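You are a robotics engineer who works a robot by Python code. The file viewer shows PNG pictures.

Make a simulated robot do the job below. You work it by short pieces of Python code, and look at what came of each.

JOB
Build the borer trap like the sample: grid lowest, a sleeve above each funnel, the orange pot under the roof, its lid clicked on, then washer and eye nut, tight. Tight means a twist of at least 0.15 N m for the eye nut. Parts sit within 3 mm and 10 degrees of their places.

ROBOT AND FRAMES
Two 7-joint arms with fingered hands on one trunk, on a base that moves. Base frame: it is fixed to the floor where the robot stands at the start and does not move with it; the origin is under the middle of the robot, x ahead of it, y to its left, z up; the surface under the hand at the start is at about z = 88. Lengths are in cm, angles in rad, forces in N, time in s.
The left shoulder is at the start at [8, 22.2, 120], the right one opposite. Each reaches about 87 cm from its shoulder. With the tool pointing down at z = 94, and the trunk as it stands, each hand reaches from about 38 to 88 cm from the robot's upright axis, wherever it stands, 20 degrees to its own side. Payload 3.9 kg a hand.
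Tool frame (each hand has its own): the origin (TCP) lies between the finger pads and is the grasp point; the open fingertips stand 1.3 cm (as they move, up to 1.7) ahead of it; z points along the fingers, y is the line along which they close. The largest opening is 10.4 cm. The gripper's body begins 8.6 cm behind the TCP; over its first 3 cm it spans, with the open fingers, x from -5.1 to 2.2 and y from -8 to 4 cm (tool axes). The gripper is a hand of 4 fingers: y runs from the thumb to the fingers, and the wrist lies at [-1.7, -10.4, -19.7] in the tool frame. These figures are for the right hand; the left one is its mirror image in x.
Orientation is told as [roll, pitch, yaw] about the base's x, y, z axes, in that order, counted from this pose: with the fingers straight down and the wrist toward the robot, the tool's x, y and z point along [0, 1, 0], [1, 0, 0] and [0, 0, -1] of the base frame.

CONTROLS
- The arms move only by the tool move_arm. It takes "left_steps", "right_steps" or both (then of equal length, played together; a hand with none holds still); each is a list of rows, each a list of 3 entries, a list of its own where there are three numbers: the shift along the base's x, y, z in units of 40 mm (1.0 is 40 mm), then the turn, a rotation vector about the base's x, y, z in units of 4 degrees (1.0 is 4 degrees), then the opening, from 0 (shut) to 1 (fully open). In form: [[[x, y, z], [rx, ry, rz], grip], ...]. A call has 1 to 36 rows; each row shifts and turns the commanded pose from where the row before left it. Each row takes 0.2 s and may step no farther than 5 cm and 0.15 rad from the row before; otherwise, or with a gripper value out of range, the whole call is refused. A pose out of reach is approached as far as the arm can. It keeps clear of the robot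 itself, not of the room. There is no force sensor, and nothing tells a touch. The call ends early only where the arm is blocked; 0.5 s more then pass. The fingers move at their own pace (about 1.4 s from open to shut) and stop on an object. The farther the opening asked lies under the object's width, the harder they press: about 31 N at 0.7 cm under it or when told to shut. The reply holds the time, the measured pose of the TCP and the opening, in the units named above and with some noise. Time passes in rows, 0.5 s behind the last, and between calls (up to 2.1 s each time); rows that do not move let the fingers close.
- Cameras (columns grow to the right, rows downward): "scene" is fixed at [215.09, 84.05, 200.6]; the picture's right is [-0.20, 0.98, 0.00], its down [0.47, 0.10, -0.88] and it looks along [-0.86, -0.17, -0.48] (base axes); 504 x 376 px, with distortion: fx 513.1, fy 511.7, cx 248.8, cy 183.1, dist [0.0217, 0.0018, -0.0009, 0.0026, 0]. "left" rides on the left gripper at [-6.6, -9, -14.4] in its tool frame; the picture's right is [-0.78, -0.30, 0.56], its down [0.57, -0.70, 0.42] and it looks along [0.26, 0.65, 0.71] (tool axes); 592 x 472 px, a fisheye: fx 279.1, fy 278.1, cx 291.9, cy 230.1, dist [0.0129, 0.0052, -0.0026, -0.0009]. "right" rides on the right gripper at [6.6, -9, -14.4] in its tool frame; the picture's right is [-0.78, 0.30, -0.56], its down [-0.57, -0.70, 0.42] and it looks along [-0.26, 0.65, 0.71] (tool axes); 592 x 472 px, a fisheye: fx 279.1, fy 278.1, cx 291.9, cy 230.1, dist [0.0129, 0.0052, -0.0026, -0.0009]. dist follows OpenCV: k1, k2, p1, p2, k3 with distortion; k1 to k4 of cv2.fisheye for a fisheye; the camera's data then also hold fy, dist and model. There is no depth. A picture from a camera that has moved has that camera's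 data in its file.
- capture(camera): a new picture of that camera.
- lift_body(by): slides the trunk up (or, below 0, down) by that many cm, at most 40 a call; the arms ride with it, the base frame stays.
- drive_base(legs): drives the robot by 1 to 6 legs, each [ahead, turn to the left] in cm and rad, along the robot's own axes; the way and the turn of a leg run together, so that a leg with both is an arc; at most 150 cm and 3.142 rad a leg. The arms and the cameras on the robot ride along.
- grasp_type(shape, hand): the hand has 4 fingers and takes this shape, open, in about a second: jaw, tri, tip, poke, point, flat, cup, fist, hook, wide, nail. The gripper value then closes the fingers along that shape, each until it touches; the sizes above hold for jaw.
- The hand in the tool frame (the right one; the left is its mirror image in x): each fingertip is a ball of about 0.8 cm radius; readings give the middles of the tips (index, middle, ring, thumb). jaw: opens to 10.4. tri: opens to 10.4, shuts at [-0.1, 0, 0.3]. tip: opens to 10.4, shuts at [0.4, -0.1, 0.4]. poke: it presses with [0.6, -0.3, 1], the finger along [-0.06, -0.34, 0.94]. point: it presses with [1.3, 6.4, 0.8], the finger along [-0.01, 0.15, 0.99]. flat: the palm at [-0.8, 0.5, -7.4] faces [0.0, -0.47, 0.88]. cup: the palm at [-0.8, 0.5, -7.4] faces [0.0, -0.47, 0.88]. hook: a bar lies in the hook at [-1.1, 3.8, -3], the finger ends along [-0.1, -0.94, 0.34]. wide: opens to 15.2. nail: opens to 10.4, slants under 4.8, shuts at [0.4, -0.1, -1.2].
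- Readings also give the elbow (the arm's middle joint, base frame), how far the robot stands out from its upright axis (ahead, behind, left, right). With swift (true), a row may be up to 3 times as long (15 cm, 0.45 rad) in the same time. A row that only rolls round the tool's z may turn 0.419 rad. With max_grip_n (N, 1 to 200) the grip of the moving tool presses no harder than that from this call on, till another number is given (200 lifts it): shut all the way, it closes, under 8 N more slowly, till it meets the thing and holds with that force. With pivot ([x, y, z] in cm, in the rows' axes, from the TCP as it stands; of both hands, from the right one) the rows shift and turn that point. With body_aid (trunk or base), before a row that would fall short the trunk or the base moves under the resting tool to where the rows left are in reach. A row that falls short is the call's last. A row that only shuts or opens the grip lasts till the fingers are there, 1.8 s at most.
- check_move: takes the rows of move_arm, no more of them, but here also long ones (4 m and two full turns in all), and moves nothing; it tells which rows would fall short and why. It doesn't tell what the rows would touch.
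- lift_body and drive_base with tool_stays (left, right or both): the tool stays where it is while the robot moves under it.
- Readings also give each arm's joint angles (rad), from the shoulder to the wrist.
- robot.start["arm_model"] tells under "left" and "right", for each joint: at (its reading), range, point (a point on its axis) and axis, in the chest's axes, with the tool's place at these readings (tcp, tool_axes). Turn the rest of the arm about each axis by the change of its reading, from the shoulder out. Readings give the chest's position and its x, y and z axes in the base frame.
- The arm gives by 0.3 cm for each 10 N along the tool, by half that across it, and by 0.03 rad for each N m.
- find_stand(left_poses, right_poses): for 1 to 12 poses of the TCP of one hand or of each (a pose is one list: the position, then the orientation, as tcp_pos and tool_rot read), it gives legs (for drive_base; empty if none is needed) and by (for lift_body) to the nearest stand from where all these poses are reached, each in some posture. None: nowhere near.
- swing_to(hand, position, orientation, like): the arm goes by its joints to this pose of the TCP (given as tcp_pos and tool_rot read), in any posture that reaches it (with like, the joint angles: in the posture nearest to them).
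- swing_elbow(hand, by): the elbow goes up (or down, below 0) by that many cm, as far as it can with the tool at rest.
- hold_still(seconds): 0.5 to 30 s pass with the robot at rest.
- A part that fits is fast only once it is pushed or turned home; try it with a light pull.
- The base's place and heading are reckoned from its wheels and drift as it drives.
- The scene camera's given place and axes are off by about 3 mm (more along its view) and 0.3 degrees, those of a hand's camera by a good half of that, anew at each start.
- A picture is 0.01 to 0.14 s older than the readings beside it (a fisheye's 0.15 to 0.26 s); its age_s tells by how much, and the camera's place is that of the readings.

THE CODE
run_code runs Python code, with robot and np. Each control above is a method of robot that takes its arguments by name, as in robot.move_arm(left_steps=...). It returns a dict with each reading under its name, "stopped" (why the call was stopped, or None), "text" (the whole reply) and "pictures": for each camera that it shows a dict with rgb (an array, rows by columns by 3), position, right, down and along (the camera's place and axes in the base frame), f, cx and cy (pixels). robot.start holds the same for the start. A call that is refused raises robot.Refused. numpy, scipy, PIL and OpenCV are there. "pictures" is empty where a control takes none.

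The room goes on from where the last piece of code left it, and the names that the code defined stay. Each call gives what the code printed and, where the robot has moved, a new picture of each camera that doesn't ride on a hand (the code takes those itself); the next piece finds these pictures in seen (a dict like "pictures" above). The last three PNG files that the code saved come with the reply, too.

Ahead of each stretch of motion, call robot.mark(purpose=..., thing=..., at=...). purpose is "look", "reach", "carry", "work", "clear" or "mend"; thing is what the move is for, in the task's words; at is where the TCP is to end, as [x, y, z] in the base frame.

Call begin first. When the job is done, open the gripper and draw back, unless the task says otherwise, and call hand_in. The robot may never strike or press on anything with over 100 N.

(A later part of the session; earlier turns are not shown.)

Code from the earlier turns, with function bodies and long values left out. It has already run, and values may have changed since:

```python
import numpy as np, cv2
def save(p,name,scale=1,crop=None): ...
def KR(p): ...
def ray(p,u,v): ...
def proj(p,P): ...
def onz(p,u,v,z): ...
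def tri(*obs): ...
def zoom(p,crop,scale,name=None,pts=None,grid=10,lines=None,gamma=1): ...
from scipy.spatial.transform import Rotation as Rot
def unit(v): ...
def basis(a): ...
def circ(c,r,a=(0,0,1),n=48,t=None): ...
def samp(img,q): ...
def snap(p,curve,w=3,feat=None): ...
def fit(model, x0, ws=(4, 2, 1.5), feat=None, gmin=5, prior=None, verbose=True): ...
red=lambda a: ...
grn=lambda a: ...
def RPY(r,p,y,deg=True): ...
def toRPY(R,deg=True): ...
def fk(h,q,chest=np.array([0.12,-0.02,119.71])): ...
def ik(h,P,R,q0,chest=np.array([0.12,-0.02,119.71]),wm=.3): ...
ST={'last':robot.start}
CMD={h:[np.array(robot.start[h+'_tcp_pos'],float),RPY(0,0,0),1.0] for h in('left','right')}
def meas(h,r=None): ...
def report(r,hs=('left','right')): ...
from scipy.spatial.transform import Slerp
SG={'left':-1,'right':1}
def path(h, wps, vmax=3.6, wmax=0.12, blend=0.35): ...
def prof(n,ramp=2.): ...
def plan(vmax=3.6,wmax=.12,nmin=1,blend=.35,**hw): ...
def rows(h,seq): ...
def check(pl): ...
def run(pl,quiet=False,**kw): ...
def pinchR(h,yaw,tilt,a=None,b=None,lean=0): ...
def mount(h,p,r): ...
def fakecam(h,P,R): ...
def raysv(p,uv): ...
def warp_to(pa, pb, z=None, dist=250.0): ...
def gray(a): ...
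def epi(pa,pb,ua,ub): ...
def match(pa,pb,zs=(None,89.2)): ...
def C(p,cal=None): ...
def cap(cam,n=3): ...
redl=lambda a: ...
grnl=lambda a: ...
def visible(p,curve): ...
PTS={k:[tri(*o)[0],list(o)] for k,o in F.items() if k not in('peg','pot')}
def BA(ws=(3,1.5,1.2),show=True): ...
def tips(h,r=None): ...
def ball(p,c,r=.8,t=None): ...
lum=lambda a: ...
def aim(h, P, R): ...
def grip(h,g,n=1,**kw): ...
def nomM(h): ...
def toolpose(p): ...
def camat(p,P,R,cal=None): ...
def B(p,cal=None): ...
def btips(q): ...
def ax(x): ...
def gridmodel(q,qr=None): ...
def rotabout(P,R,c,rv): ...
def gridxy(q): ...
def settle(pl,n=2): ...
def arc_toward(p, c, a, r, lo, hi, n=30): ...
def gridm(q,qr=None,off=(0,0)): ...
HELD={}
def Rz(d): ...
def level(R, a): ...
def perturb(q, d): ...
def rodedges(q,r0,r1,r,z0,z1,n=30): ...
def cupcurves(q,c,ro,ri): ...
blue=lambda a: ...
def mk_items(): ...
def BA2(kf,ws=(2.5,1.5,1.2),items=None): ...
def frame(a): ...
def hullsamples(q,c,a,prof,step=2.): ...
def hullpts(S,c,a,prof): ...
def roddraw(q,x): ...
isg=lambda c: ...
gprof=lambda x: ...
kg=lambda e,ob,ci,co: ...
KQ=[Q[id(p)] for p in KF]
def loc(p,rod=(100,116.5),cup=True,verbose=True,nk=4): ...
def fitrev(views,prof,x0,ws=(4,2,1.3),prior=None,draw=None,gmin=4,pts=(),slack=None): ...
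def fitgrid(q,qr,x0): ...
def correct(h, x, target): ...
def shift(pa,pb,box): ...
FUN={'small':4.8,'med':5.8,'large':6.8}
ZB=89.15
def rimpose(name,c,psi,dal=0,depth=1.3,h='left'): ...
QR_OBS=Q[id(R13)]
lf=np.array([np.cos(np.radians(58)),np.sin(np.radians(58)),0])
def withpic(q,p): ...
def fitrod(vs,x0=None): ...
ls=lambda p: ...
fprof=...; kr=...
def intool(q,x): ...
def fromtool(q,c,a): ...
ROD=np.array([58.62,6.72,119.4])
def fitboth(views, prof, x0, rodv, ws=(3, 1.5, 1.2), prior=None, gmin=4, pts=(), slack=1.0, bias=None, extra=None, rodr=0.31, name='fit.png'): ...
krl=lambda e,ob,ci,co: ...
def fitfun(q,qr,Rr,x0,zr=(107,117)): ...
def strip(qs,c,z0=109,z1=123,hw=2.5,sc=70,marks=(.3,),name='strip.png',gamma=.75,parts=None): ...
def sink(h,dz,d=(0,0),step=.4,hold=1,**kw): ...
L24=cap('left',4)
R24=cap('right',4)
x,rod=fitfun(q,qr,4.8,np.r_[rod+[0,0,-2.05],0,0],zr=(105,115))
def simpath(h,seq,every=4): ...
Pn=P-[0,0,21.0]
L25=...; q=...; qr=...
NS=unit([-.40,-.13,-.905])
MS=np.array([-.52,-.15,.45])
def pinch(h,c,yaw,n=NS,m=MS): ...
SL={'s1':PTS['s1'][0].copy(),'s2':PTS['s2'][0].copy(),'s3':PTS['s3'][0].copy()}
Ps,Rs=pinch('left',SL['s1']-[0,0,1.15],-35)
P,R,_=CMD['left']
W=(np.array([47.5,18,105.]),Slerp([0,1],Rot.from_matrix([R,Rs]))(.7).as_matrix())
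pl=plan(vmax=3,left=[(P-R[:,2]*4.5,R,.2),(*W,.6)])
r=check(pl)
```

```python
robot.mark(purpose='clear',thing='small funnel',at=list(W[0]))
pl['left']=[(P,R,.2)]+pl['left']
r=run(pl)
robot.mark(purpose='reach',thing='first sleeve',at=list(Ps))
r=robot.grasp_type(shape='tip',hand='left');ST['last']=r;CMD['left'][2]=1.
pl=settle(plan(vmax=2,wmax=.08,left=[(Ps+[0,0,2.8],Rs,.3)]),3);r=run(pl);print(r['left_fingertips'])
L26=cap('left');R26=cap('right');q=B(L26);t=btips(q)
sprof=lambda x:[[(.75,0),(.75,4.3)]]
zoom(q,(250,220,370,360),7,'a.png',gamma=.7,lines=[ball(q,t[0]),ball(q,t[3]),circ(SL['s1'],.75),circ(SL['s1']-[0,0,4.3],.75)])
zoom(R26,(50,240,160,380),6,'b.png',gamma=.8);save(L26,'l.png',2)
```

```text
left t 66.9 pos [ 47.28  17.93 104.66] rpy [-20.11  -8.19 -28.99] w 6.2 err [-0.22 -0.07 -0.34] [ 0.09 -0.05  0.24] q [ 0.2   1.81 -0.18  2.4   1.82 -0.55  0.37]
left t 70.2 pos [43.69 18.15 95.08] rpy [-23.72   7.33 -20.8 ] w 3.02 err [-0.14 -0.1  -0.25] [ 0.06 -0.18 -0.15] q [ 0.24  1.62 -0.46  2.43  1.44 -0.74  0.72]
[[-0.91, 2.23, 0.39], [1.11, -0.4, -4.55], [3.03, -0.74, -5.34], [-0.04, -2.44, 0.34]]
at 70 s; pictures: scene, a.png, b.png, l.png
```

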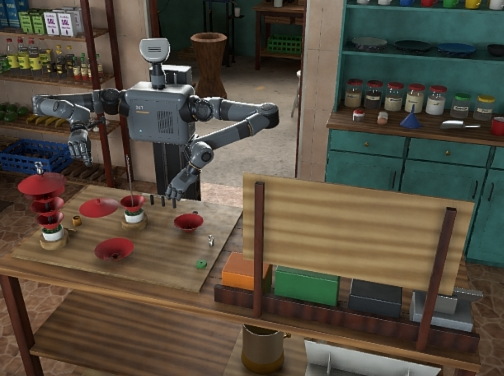

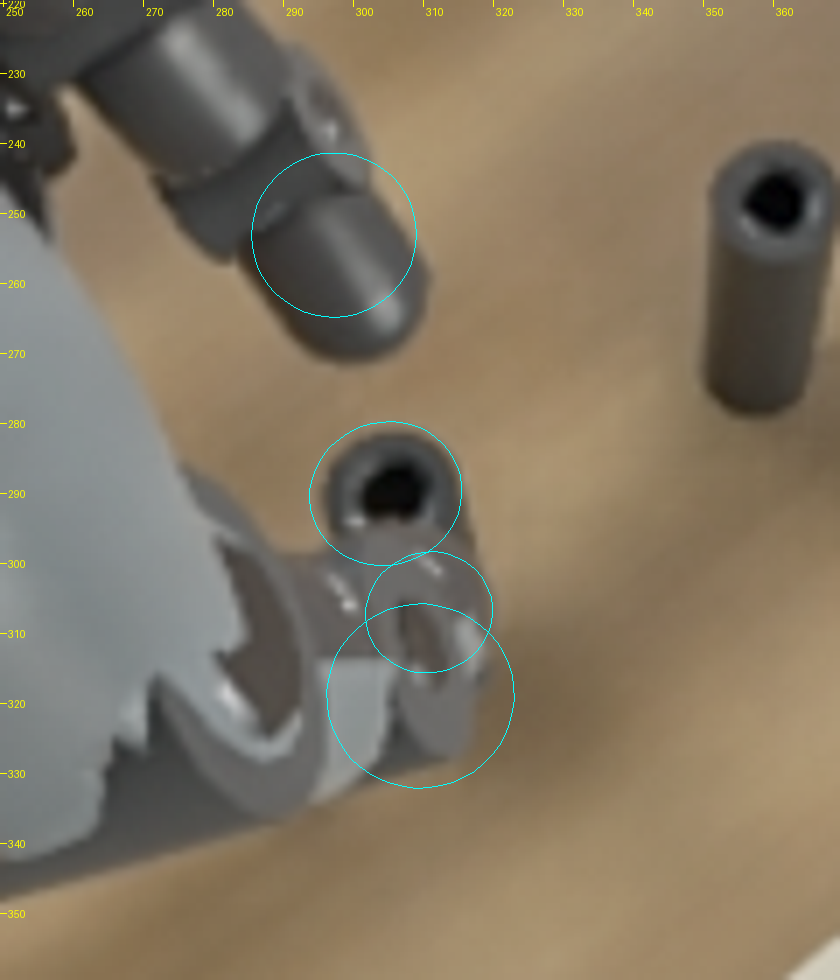

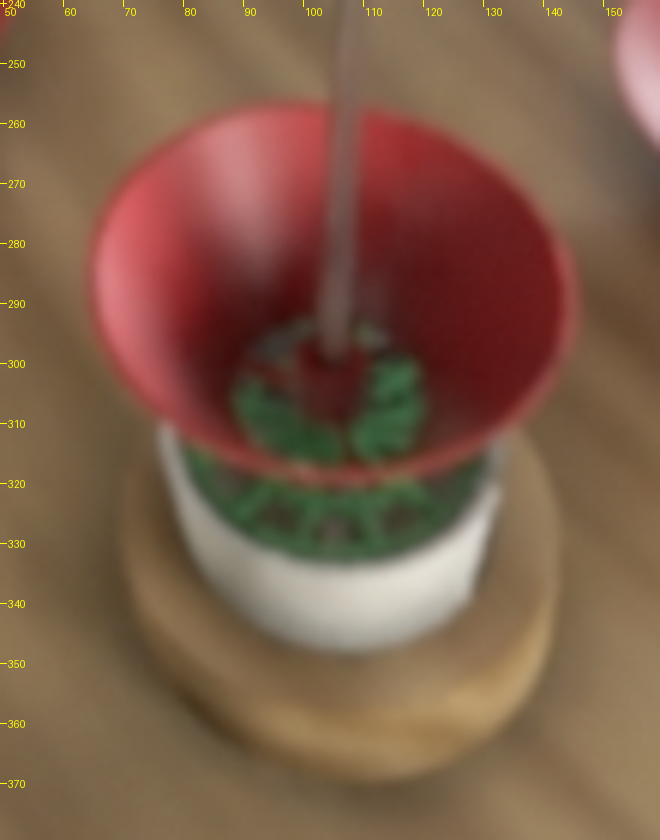

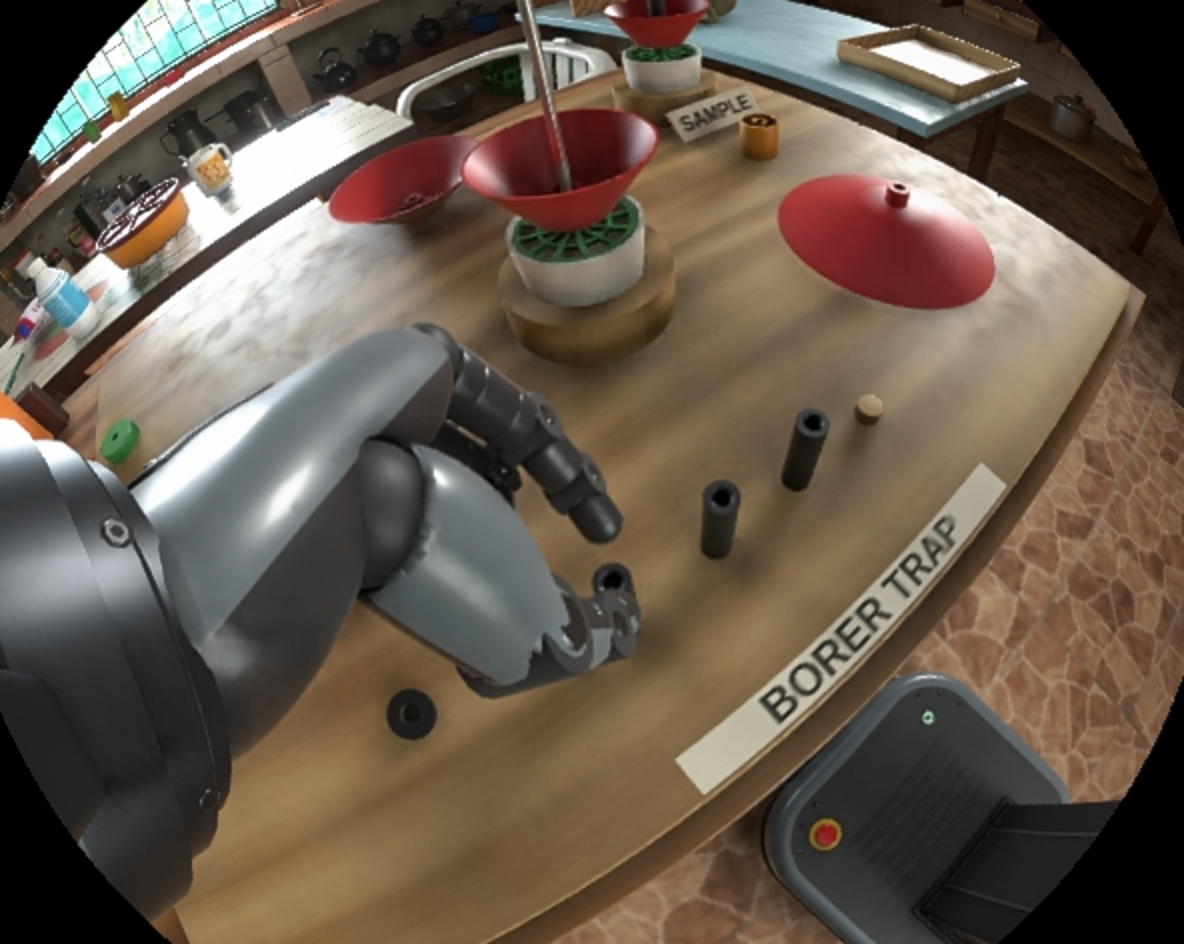

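```python
dark=lambda c:(c[:,0]<c[:,2]*1.45+3)&(c.mean(1)<110)
kd=lambda e,ob,ci,co:ci.mean(1)<co.mean(1)-10
q18=KQ[-1]
for k in('s2','s3'):
    x=fitrev([(q,0,None,kd),(q18,0,None,kd)],lambda x:[[(x[5],0),(x[5],x[6])]],np.r_[SL[k][:2],89.15,0,0,.65,4.3],(3,1.5),prior=lambda x:[x[3]/.002,x[4]/.002],draw=True,slack=[1,1])
x1=fit(lambda x:[(q,arc_toward(q,np.r_[x[:2],93.45],(0,0,1),x[2],75,285))],np.r_[SL['s1'][:2],.66],(2.5,1.5));print(x1,q['P']+q['R']@MS)
```

```text
fit [42.989, 12.724, 89.091, -0.0, 0.0, 0.672, 4.505] px [ 0.32 -0.27 -0.32  0.56] sd [0.086, 0.141, 0.352, 0.002, 0.002, 0.011, 0.089] [(50, 0.11), (33, 0.09)]
fit [42.655, 7.596, 88.89, 0.0, -0.0, 0.683, 4.136] px [-0.   -0.32  0.01  0.52] sd [0.095, 0.263, 0.44, 0.002, 0.002, 0.014, 0.091] [(44, 0.13), (31, 0.09)]
   n 30 med res 0.04
[43.38 17.67  0.69] [43.23 17.66 94.87]
at 70 s; pictures: fit.png
```

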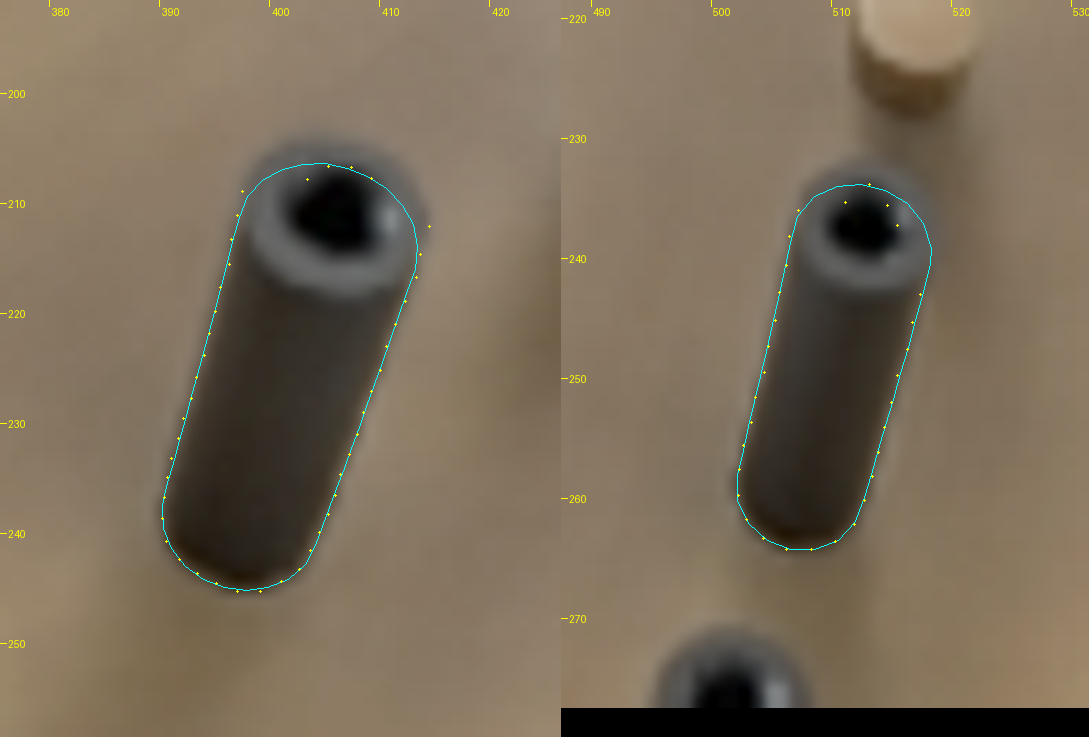

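```python
def pick_sleeve(q,top,g0=.27,lift=0):
    P,R,_=CMD['left'];d=np.r_[top[:2],92.38]-(q['P']+q['R']@MS);print('shift',d)
    P1=P+d;seq=[(P+d*[1,1,.2],R,g0),(P+d*[1,1,.55],R,g0),(P+d*[1,1,.85],R,g0),(P1,R,g0),(P1,R,g0),(P1,R,0),(P1,R,0),(P1,R,0),(P1,R,0)]
    return run({'left':seq},max_grip_n=8)
r=pick_sleeve(q,[43.34,17.69]);print(r['left_fingertips'])
L27=cap('left');q=B(L27);t=btips(q)
zoom(q,(270,240,350,340),9,'a.png',gamma=.6,lines=[ball(q,t[0]),ball(q,t[3]),circ([43.34,17.69,93.55],.69),circ([43.34,17.69,89.1],.69)])
```

```text
shift [ 0.11  0.03 -2.49]
left t 73.5 pos [43.91 18.33 92.47] rpy [-23.72   7.33 -20.8 ] w 1.01 err [-0.03  0.05 -0.38] [ 0.06 -0.18 -0.15] q [ 0.23  1.55 -0.52  2.4   1.35 -0.73  0.72]
[[-0.81, 0.96, 0.37], [1.15, -0.25, -5.51], [3.02, -0.62, -6.27], [0.08, -1.18, 0.12]]
at 74 s; pictures: scene, a.png
```

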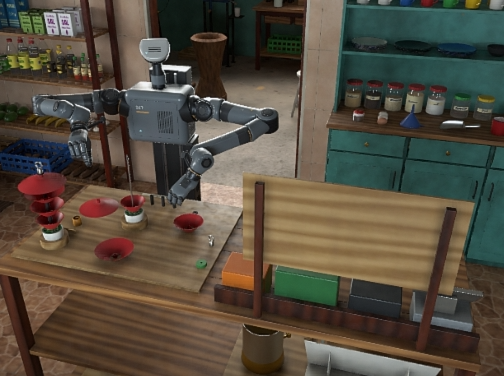

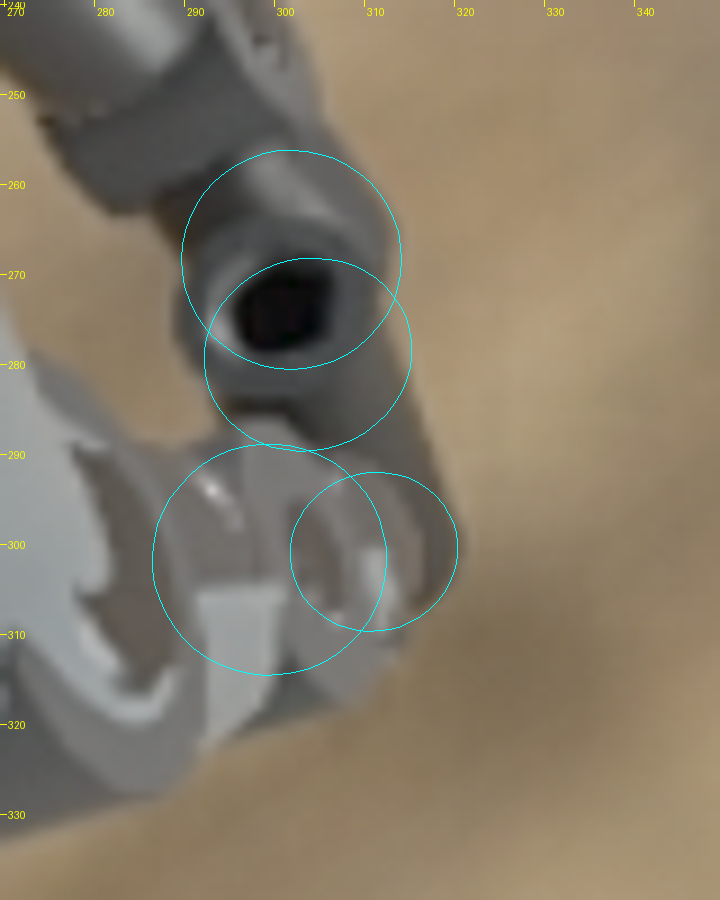

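```python
def ontop(q,u,v,bot,Ln=4.47):
    o,d=ray(q,u,v);b=d@(o-bot);s=-b-np.sqrt(b*b-((o-bot)@(o-bot)-Ln**2));return o+d*s
bot=np.array([43.36,17.68,89.08]);top=ontop(q,300.3,273.8,bot);a=unit(top-bot);print(top,np.degrees(a[:2]))
HELD['left']=(q['R'].T@(bot-q['P']),q['R'].T@a);print(HELD['left'])
def to_rod(h,yaw,gap,via,lift=6,g=0,hold=4,vmax=3,wmax=.12,last=(-2,3,1.2)):
    c,a=HELD[h];P0,R0_,_=CMD[h];R=level(Rz(yaw)@meas(h)[1],a);P=ROD+[0,0,gap]-R@c;print(P,toRPY(R))
    Rm=Slerp([0,1],Rot.from_matrix([R0_,R]))(.7).as_matrix()
    pl=settle(plan(vmax=vmax,wmax=wmax,blend=.5,**{h:[(P0+[0,0,lift],R0_,g),(np.r_[via,P[2]-2],Rm,g),(P+last,R,g),(P,R,g)]}),hold)
    r=check(pl)
    if 'every row' not in r['text']:return None
    return run(pl)
ROD[:2]=[58.64,6.68]
robot.mark(purpose='carry',thing='first sleeve',at=[59,7.2,124.3])
r=to_rod('left',0,1.5,[49,16]);print(r['left_fingertips'])
L28=cap('left',4);R28=cap('right',4);q=B(L28);qr=withpic(QR_OBS,R28)
x0=fromtool(q,*HELD['left']);ls=[circ(x0[:3],.69,ax(x0)),circ(x0[:3]+4.47*ax(x0),.69,ax(x0))]
zoom(q,(270,240,370,380),7,'a.png',gamma=.6,lines=ls+[[ROD,ROD-[0,0,22]]]);zoom(qr,(100,20,200,160),7,'b.png',gamma=.7,lines=ls)
```

```text
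[43.73 17.63 93.53] [ 4.75 -0.7 ]
(array([0.69, 0.14, 3.37]), array([-0.38, -0.05, -0.92]))
[ 58.89   7.29 124.28] [-22.65   2.58 -20.71]
rows 21 every row is in reach
left fingertips at the last pose, as now bent (base frame): [[59.5, 6.1, 123.9], [59.9, 10.2, 128.7], [60.3, 12.3, 128.7], [57.7, 7.7, 123.8]]
left t 77.8 pos [ 58.76   7.28 123.97] rpy [-22.69   2.75 -20.74] w 1.02 err [-0.13 -0.01 -0.31] [ 0.03  0.17 -0.03] q [ 1.33  1.04 -0.64  1.79  1.6  -1.41  0.83]
[[-0.77, 1.2, 0.47], [1.13, -0.23, -5.66], [2.99, -0.54, -6.41], [-0.03, -1.29, 0.23]]
at 78 s; pictures: scene, a.png, b.png
```

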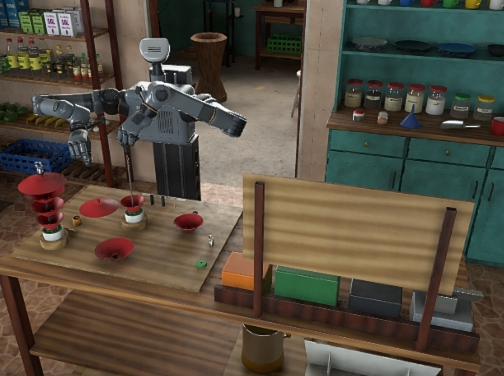

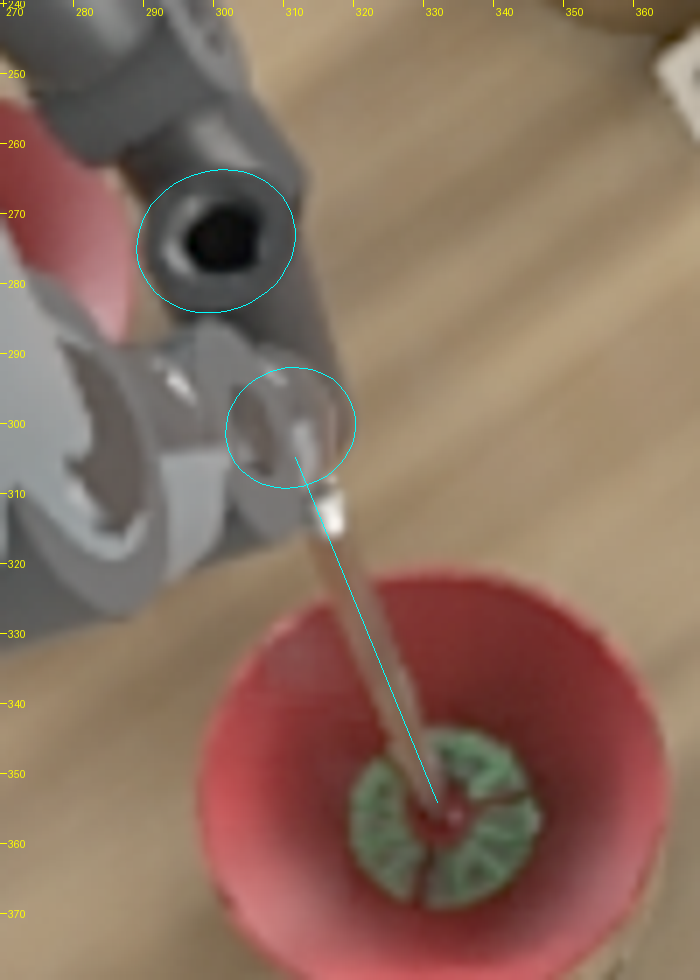

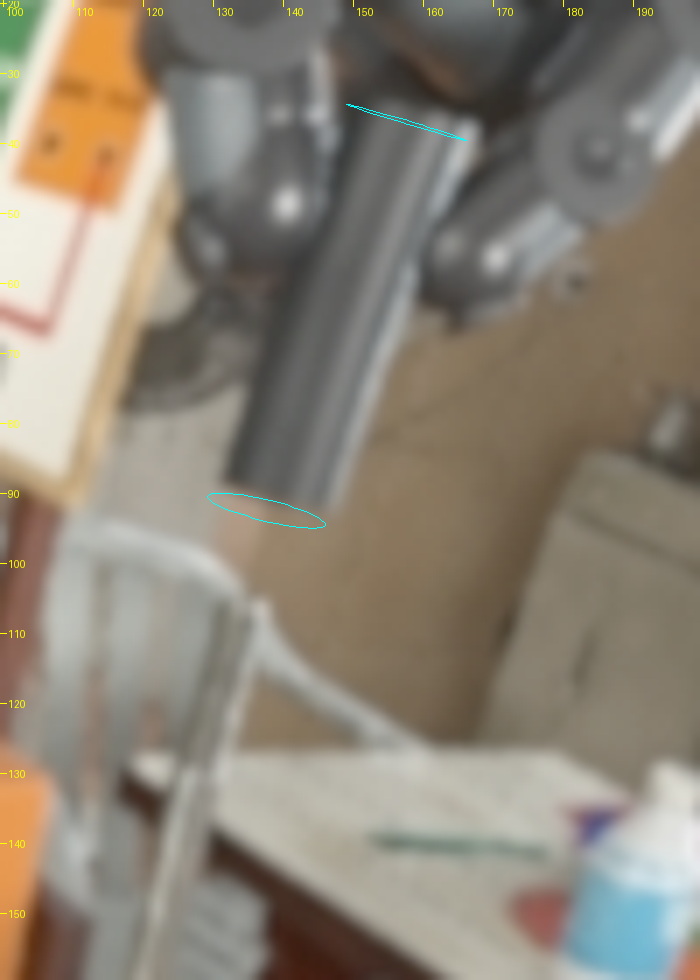

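```python
def holecenter(p,u,v,r=7):
    y0,x0=int(round(v))-r,int(round(u))-r;a=p['rgb'][y0:y0+2*r+1,x0:x0+2*r+1].astype(float).mean(2)
    lo=np.percentile(a,5);hi=np.percentile(a,65);w=np.clip((hi*.65+lo*.35-a)/(hi-lo)*3,0,1);Y,X=np.mgrid[:a.shape[0],:a.shape[1]]
    w*=np.hypot(X-r,Y-r)<r-.5;return x0+(w*X).sum()/w.sum(),y0+(w*Y).sum()/w.sum()
def fitsleeve(q,qr,x0,zl=(103,116),zr=(107,117),hmin=0):
    u,v=proj(q,x0[:3]+4.47*ax(x0));u,v=holecenter(q,u,v);u,v=holecenter(q,u,v);print('hole',round(u,1),round(v,1))
    def kl(e,ob,ci,co):
        c0=proj(q,x0[:3]+2*ax(x0));return (e[:,0]>c0[0]+3)&(ob[:,2]<3.2)&(ob[:,2]>.05)&(ci.mean(1)<co.mean(1)-8)&(co[:,0]>co[:,2]*1.2)
    kR=lambda e,ob,ci,co:(ob[:,2]<2.1)&(ob[:,2]>=hmin)
    return fitboth([(q,0,None,kl),(qr,0,lambda a:(a[...,0]-a[...,2])*2+a[...,1]*.3,kR)],lambda x:[[(.69,0),(.69,4.47)]],x0[:5],[(q,*zl),(qr,*zr)],pts=[(q,4.42,u,v,.3)],gmin=3,rodr=.3,bias=[.1,.4],slack=.8)
x0[:3]+=[.06,-.05,.15]
x,rod=fitsleeve(q,qr,x0);strip([q,qr],rod,z0=112,z1=126,marks=(.3,.69))
```

```text
hole 301.8 273.6
part [58.541, 6.653, 120.777, -0.027, -0.016] px [ 0.05  0.7   0.73 -0.25] bias [-0.02  0.04] rod [58.579, 6.659, -0.001, -0.001, 0.013, -0.05] [(10, 0.12), (31, 0.13), (30, 0.14), (29, 0.13), (30, 0.1), (19, 0.27)]
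OFFSET [-0.04 -0.01  1.38] sd [0.03 0.02] tilt deg [-1.54 -0.91]
at 78 s; pictures: fit.png, strip.png
```

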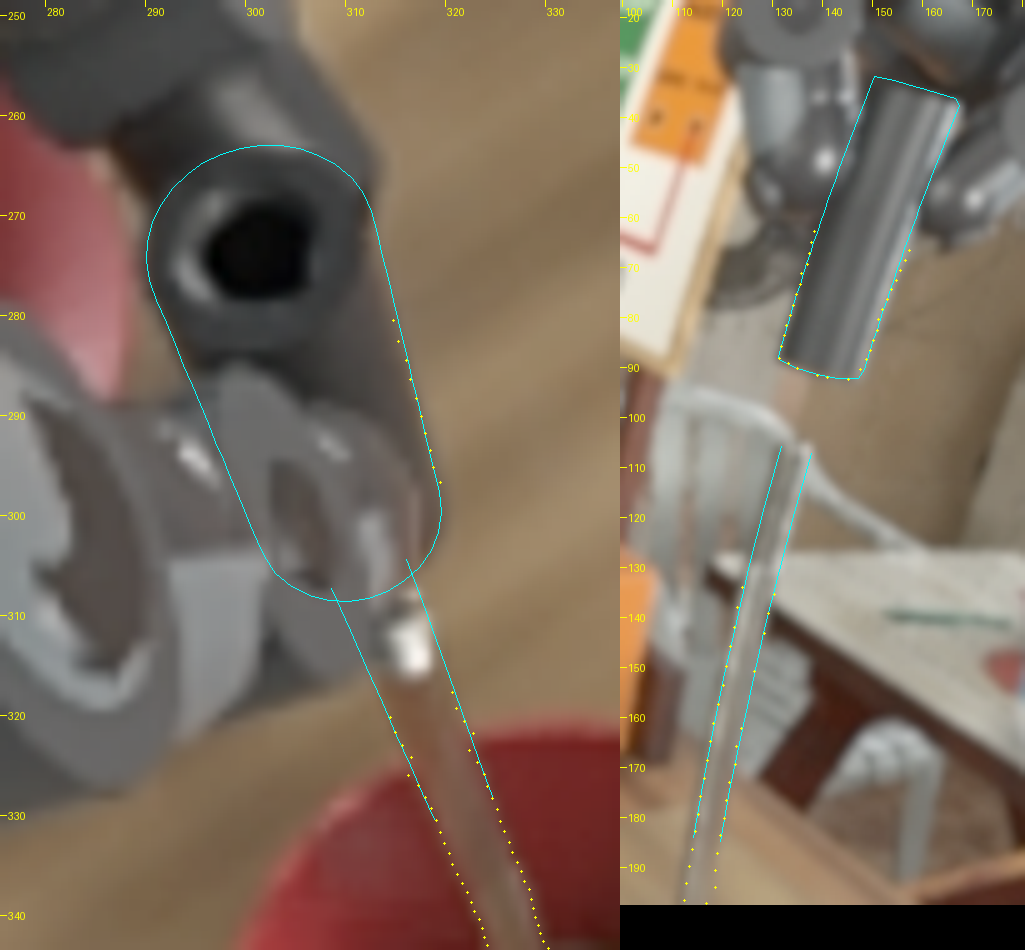

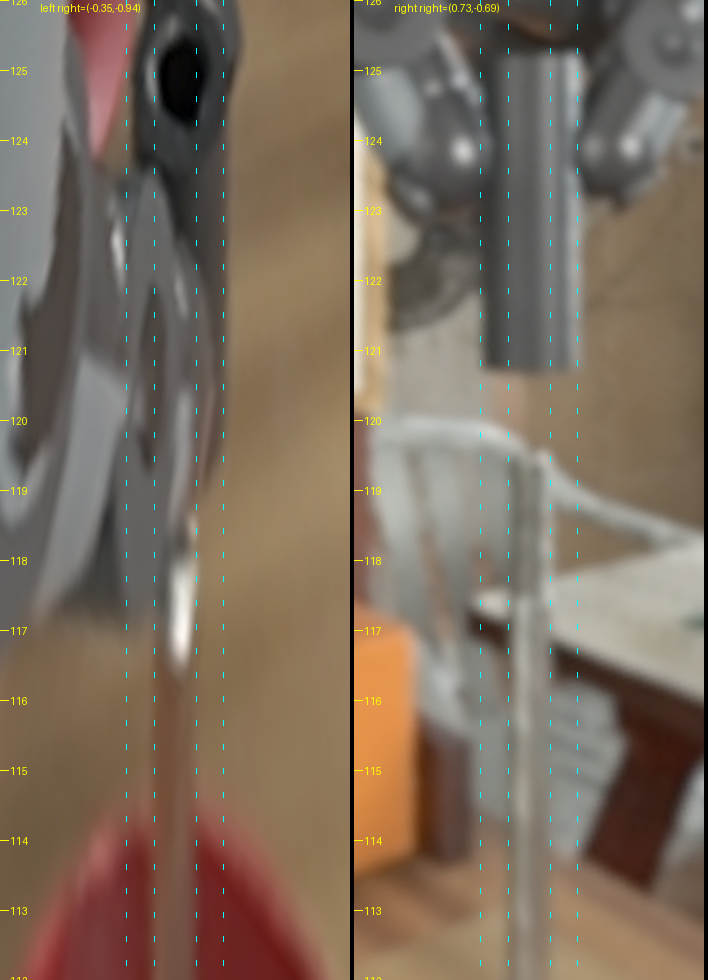

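```python
r=sink('left',4.6,(.04,.01),step=.45)
L29=cap('left',3);R29=cap('right',3);q=B(L29);qr=withpic(QR_OBS,R29);print(r['left_fingertips'])
zoom(q,(280,250,340,330),10,'a.png',gamma=.6);strip([qr],rod,z0=112,z1=126,marks=(.3,.69))
```

```text
left t 80.5 pos [ 59.07   7.36 119.39] rpy [-22.69   2.75 -20.74] w 1.02 err [ 0.14  0.06 -0.29] [ 0.03  0.17 -0.03] q [ 1.23  1.06 -0.66  1.86  1.55 -1.33  0.83]
[[-0.77, 1.2, 0.47], [1.13, -0.23, -5.66], [2.99, -0.54, -6.41], [-0.02, -1.29, 0.22]]
at 81 s; pictures: scene, a.png, strip.png
```

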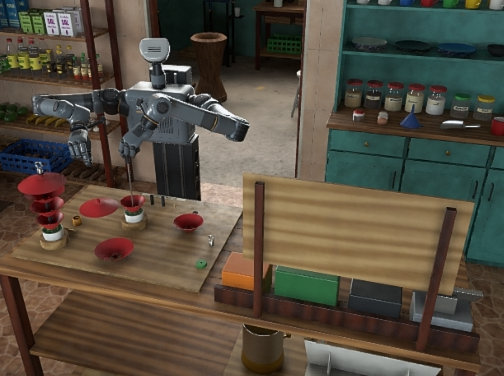

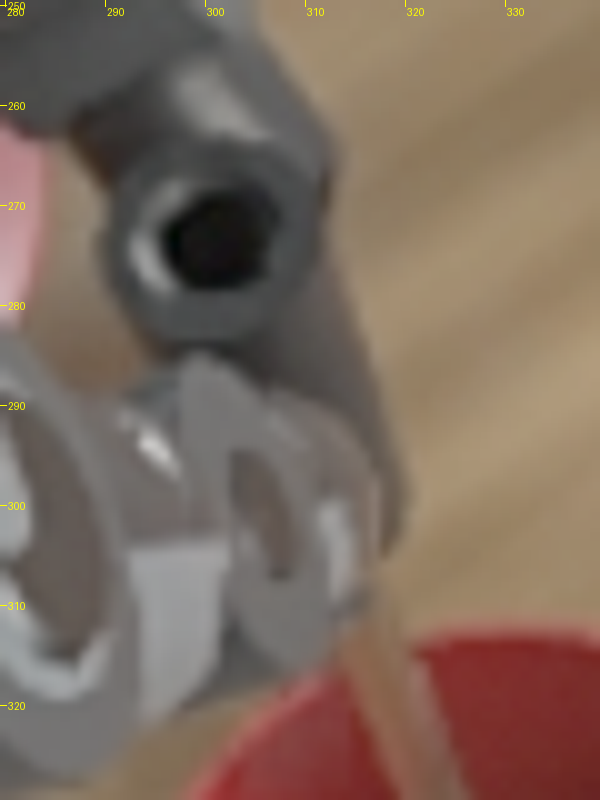

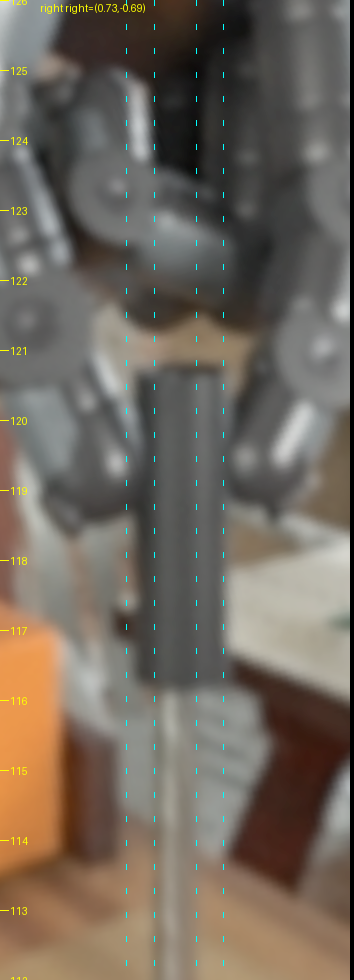

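```python
P,R,_=CMD['left'];P1=P+[-.09,.02,-1.];Pn=P+[-.09,0,-18.6]
robot.mark(purpose='carry',thing='first sleeve',at=list(Pn))
pl=settle(plan(vmax=1.3,left=[(P1,R,0),(Pn,R,0)]),1);r=check(pl)
if 'every row' in r['text']:
    r=run(pl);print(r['left_fingertips'])
    L30=cap('left',3);R30=cap('right',3);q=B(L30);qr=withpic(QR_OBS,R30)
    zoom(q,(250,220,400,380),5,'a.png',gamma=.6);strip([qr],rod,z0=93,z1=107,marks=(.3,.69),hw=5)
```

```text
rows 18 every row is in reach
left fingertips at the last pose, as now bent (base frame): [[59.5, 6.1, 100.7], [59.9, 10.3, 105.6], [60.4, 12.3, 105.6], [57.5, 7.7, 100.6]]
left t 84.4 pos [ 58.94   7.37 100.79] rpy [-22.69   2.75 -20.74] w 1.02 err [ 0.1   0.07 -0.29] [ 0.03  0.17 -0.03] q [ 0.89  1.05 -0.81  1.98  1.25 -1.03  0.82]
[[-0.77, 1.2, 0.47], [1.13, -0.23, -5.66], [2.99, -0.54, -6.41], [-0.02, -1.29, 0.22]]
at 84 s; pictures: scene, a.png, strip.png
```

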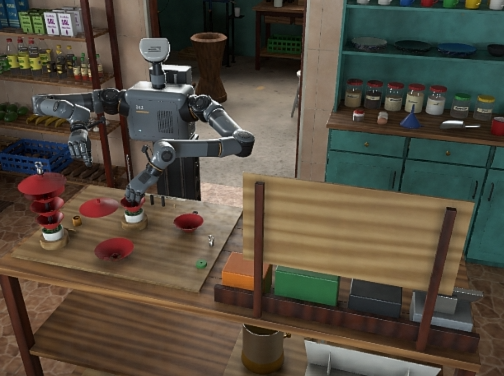

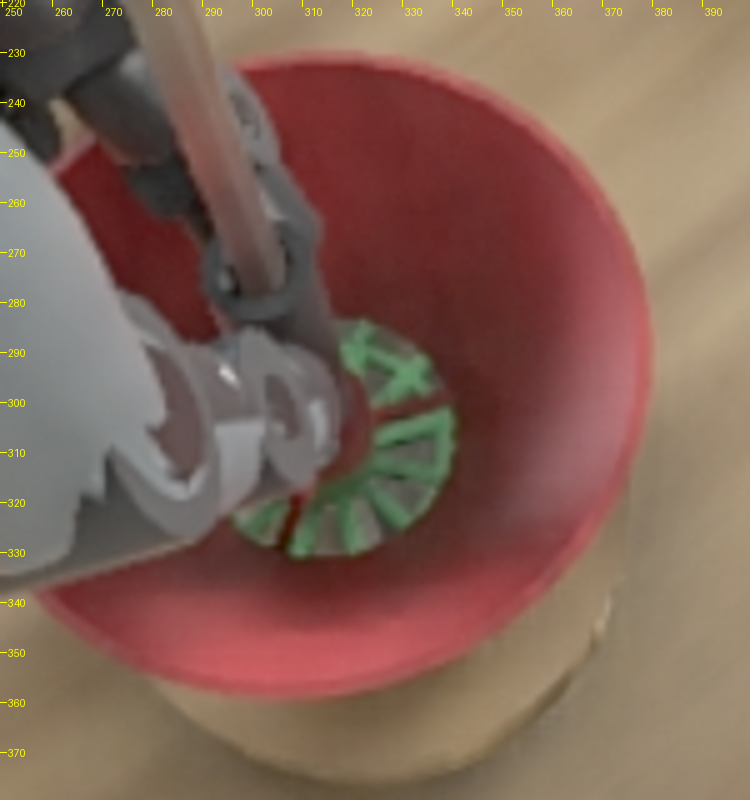

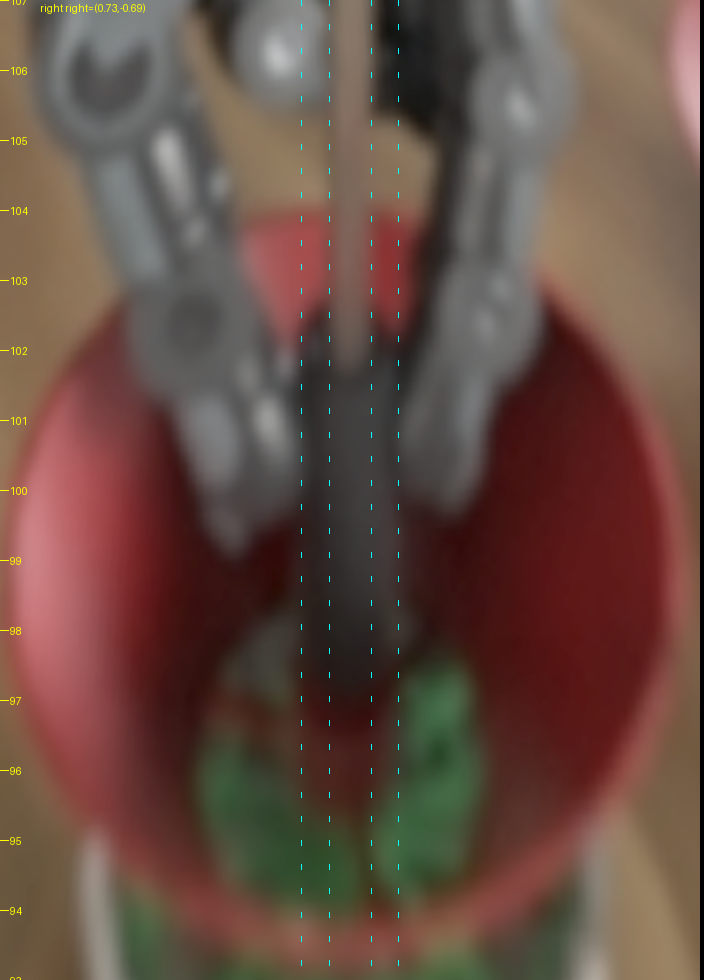

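```python
cm=np.array([57.5,28.5,ZB]);Pf,Rf=rimpose('med',cm,-60);Pp=Pf-Rf[:,2]*4
P,R,_=CMD['left']
W=(np.array([56,25,107.]),RPY(-10,-20,-42))
pl=plan(vmax=3,left=[(P+[0,0,2.6]+lf*.5,R,.28),(P+lf*7+[0,0,5],R,.4),(*W,.6)])
sv=list(CMD['left']);CMD['left']=list(pl['left'][-1]);pl2=settle(plan(left=[(Pp+[0,0,5],Rf,.3),(Pp,Rf,.24)]),2);CMD['left']=sv
simpath('left',pl['left']+pl2['left']+[(Pf,Rf,0)]);r=check({'left':pl['left']+pl2['left']})
```

```text
0 [ 0.9   1.06 -0.8   1.98  1.27 -1.04  0.82] 0.0 0.53 elb [ 28.  43. 114.] wr [ 53.  19. 120.]
4 [ 0.88  1.17 -0.65  1.89  1.5  -1.06  0.52] 0.0 0.63 elb [ 26.  45. 116.] wr [ 55.  27. 124.]
8 [ 0.28  1.23 -0.02  2.04  1.72 -1.   -0.15] 0.0 0.48 elb [ 15.  49. 112.] wr [ 48.  39. 122.]
12 [ 0.07  1.02  0.23  1.94  1.9  -1.07 -0.64] 0.0 0.58 elb [ 12.  47. 105.] wr [ 45.  46. 115.]
16 [ 0.04  0.78  0.35  1.6   2.08 -1.33 -1.22] 0.0 0.67 elb [ 11.  43. 100.] wr [ 44.  54. 102.]
20 [ 0.07  0.72  0.27  1.55  2.03 -1.29 -1.28] 0.0 0.71 elb [12. 42. 99.] wr [46. 52. 99.]
rows 20 every row is in reach
left fingertips at the last pose, as now bent (base frame): [[53.4, 33.8, 95.2], [52.4, 39.4, 98.5], [53.7, 40.9, 98.8], [53.2, 35.8, 93.5]]
at 84 s; pictures: scene
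```

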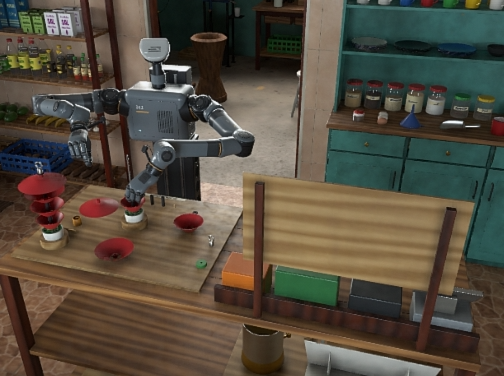

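```python
robot.mark(purpose='clear',thing='first sleeve',at=list(W[0]))
r=run({'left':[(P,R,.27)]+pl['left']})
robot.mark(purpose='reach',thing='middle funnel',at=list(Pf))
r=robot.grasp_type(shape='tri',hand='left');ST['last']=r;CMD['left'][2]=1.
pl2=settle(plan(left=[(Pp+[0,0,5],Rf,.3),(Pp,Rf,.24)]),2);r=run(pl2);print(r['left_fingertips'],r['left_elbow'])
L31=cap('left');R31=cap('right');q=B(L31);t=btips(q)
x=fitrev([(q,0,redl,kr)],fprof(5.8),np.r_[cm,0,0],(5,3,1.5),prior=lambda x:[x[3]/.002,x[4]/.002],draw=lambda q,x:[ball(q,t[i]) for i in(0,1,3)],slack=[.01])
strip([withpic(QR_OBS,R31)],rod,z0=93,z1=107,marks=(.3,.69),hw=5);save(L31,'l.png',2)
```

```text
left t 88.1 pos [ 56.14  25.03 106.52] rpy [ -9.63 -20.05 -42.34] w 6.34 err [ 0.14  0.03 -0.48] [ 0.22 -0.28 -0.21] q [ 0.33  1.51 -0.19  2.02  2.   -0.76 -0.3 ]
left t 91.8 pos [53.6  35.04 94.68] rpy [  0.4  -45.09 -60.5 ] w 2.55 err [ 0.06 -0.12 -0.26] [ 0.06 -0.29 -0.22] q [ 0.01  0.99  0.17  1.54  2.34 -1.2  -1.37]
[[-0.87, 1.97, 0.32], [1.06, 2.07, 0.45], [3.01, -0.62, -5.43], [0.05, -2.07, 0.28]] [10.16, 46.53, 104.02]
fit [57.564, 28.218, 89.123, -0.0, -0.0] px [-0. -0.] sd [0.039, 0.053, 0.021, 0.002, 0.002] [(72, 0.07)]
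at 92 s; pictures: scene, fit.png, strip.png, l.png
```

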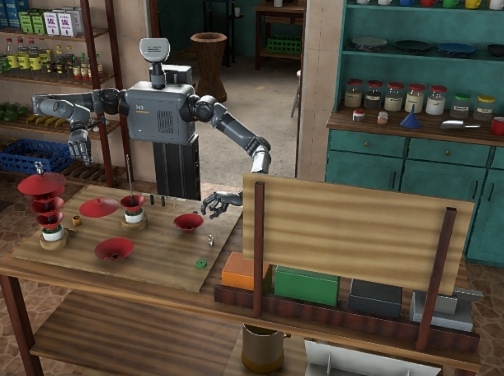

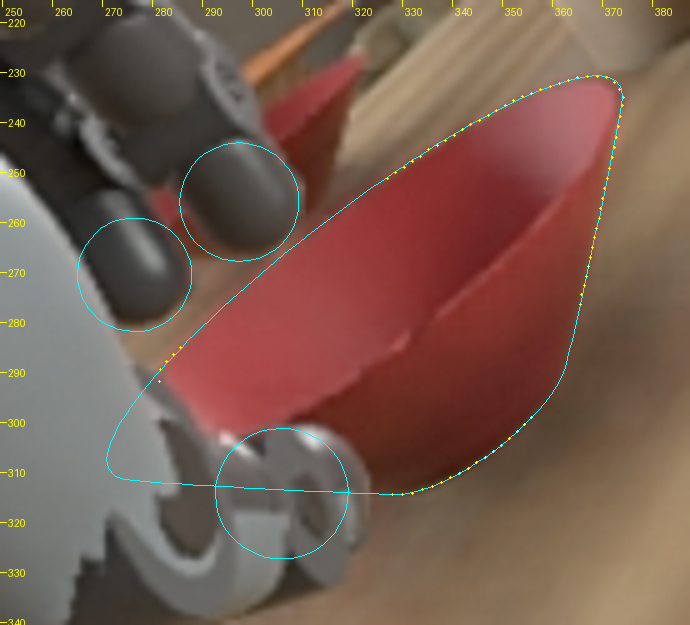

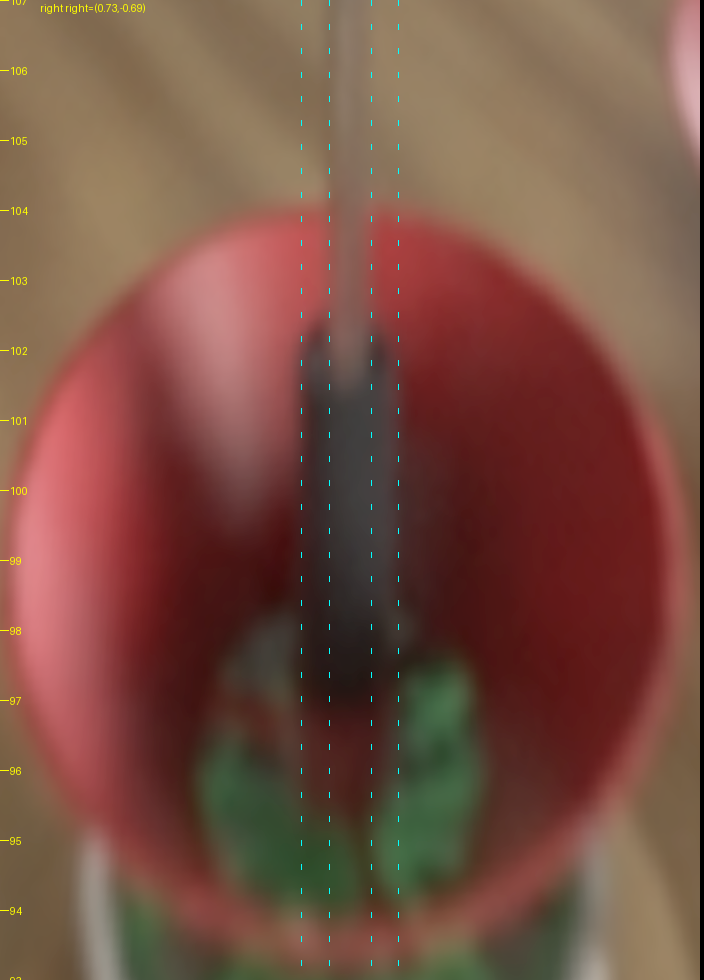

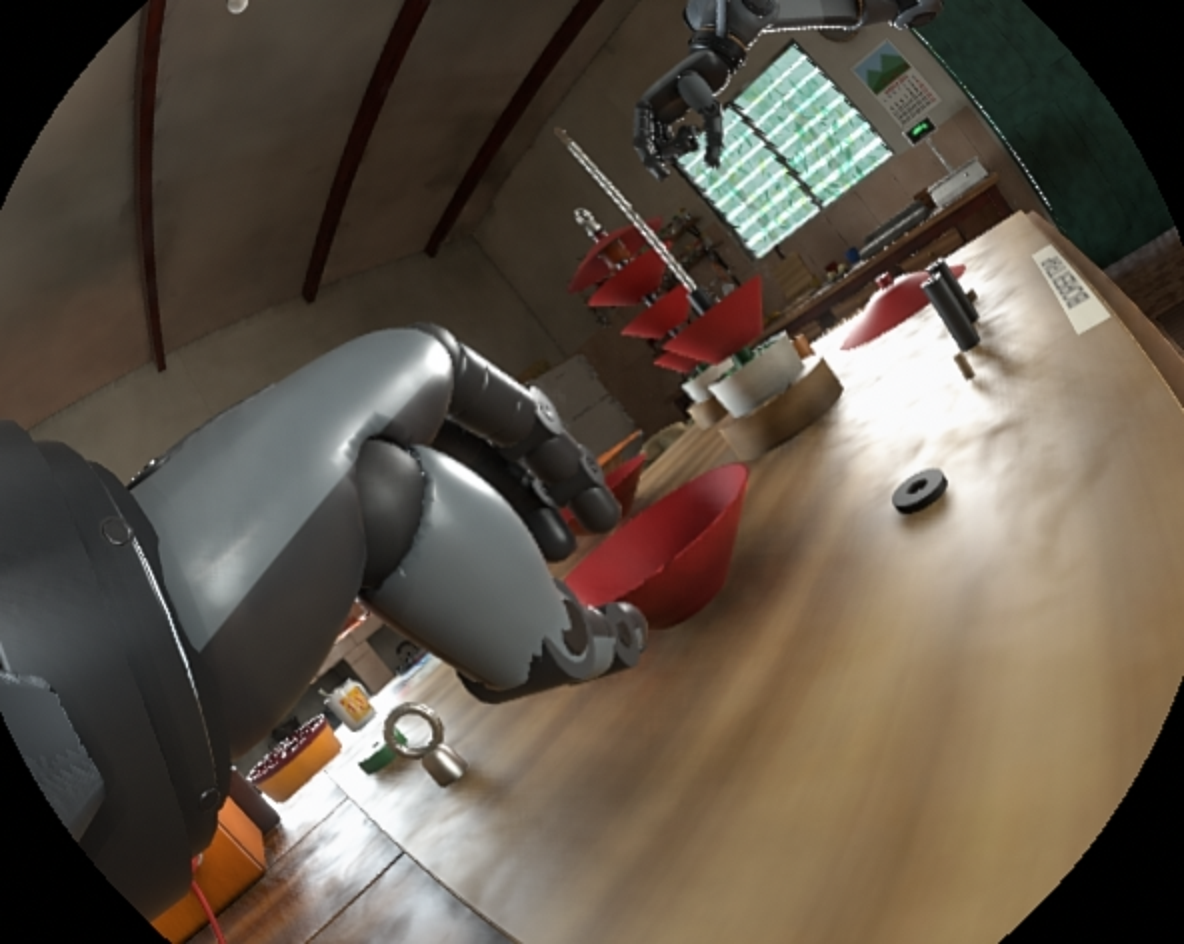

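```python
def pick_funnel(name,c,psi,dal=0,f=20):
    Pf,Rf=rimpose(name,c,psi,dal)
    P,R=aim('left',Pf,Rf);P=P*.7+Pf*.3
    pl=plan(vmax=1.5,left=[(P-R[:,2]*2,R,.2),(P,R,.19)])
    pl['left']+=[(P,R,.19),(P,R,0),(P,R,0),(P,R,0)]
    r=run(pl,max_grip_n=f);print(r['left_fingertips'])
    p=cap('left');q=B(p);t=btips(q)
    x=fitrev([(q,0,redl,kr)],fprof(FUN[name]),np.r_[c,0,0],(6,3,1.5),draw=lambda q,x:[ball(q,t[i]) for i in(0,1,3)],slack=[.01],prior=lambda x:(x[:3]-c)/.3)
    return q,x
q,x=pick_funnel('med',np.array([57.52,28.4,89.13]),-60);h0=intool(q,x);print(h0)
if abs(x[3:5]).max()<.15 and ST['last']['left_gripper_width']<.3:
    robot.mark(purpose='carry',thing='middle funnel',at=[56.3,10.6,123.8])
    P,R,_=CMD['left']
    r=run(settle(plan(vmax=1.8,left=[(P+[0,-.3,6],R,0)]),2));print(r['left_fingertips'])
    L32=cap('left');q=B(L32);t=btips(q)
    x=fitrev([(q,0,redl,kr)],fprof(5.8),fromtool(q,*h0),(10,4,1.5),draw=lambda q,x:[ball(q,t[i]) for i in(0,1,3)],slack=[.01],prior=lambda x:(x[:3]-fromtool(q,*h0)[:3])/.3)
    print(intool(q,x))
```

```text
left t 94.7 pos [54.97 32.69 92.04] rpy [ -0.34 -44.92 -59.59] w 0.01 err [ 0.04 -0.01 -0.24] [ 0.01 -0.04 -0.05] q [ 0.06  0.94  0.09  1.52  2.3  -1.14 -1.39]
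[[-0.72, 0.47, 0.52], [1.01, 0.53, 0.32], [2.98, -0.66, -5.98], [0.04, -0.82, 0.18]]
fit [57.622, 28.521, 89.158, 0.001, -0.001] px [-0.  0.] sd [0.078, 0.113, 0.037, 0.003, 0.005] [(66, 0.07)]
(array([0.21, 1.48, 5.57]), array([-0.01,  0.71, -0.71]))
left t 96.4 pos [54.85 32.43 97.98] rpy [ -0.34 -44.92 -59.59] w 0.01 err [-0.08  0.03 -0.3 ] [ 0.01 -0.04 -0.05] q [ 0.04  1.02  0.15  1.64  2.33 -1.1  -1.26]
[[-0.72, 0.47, 0.52], [1.01, 0.53, 0.32], [3.06, -0.49, -6.42], [0.04, -0.82, 0.18]]
fit [57.446, 28.549, 94.624, 0.04, -0.097] px [0. 0.] sd [0.069, 0.087, 0.036, 0.003, 0.004] [(94, 0.08)]
(array([0.29, 0.95, 5.7 ]), array([-0.02,  0.78, -0.63]))
at 96 s; pictures: scene, fit.png
```

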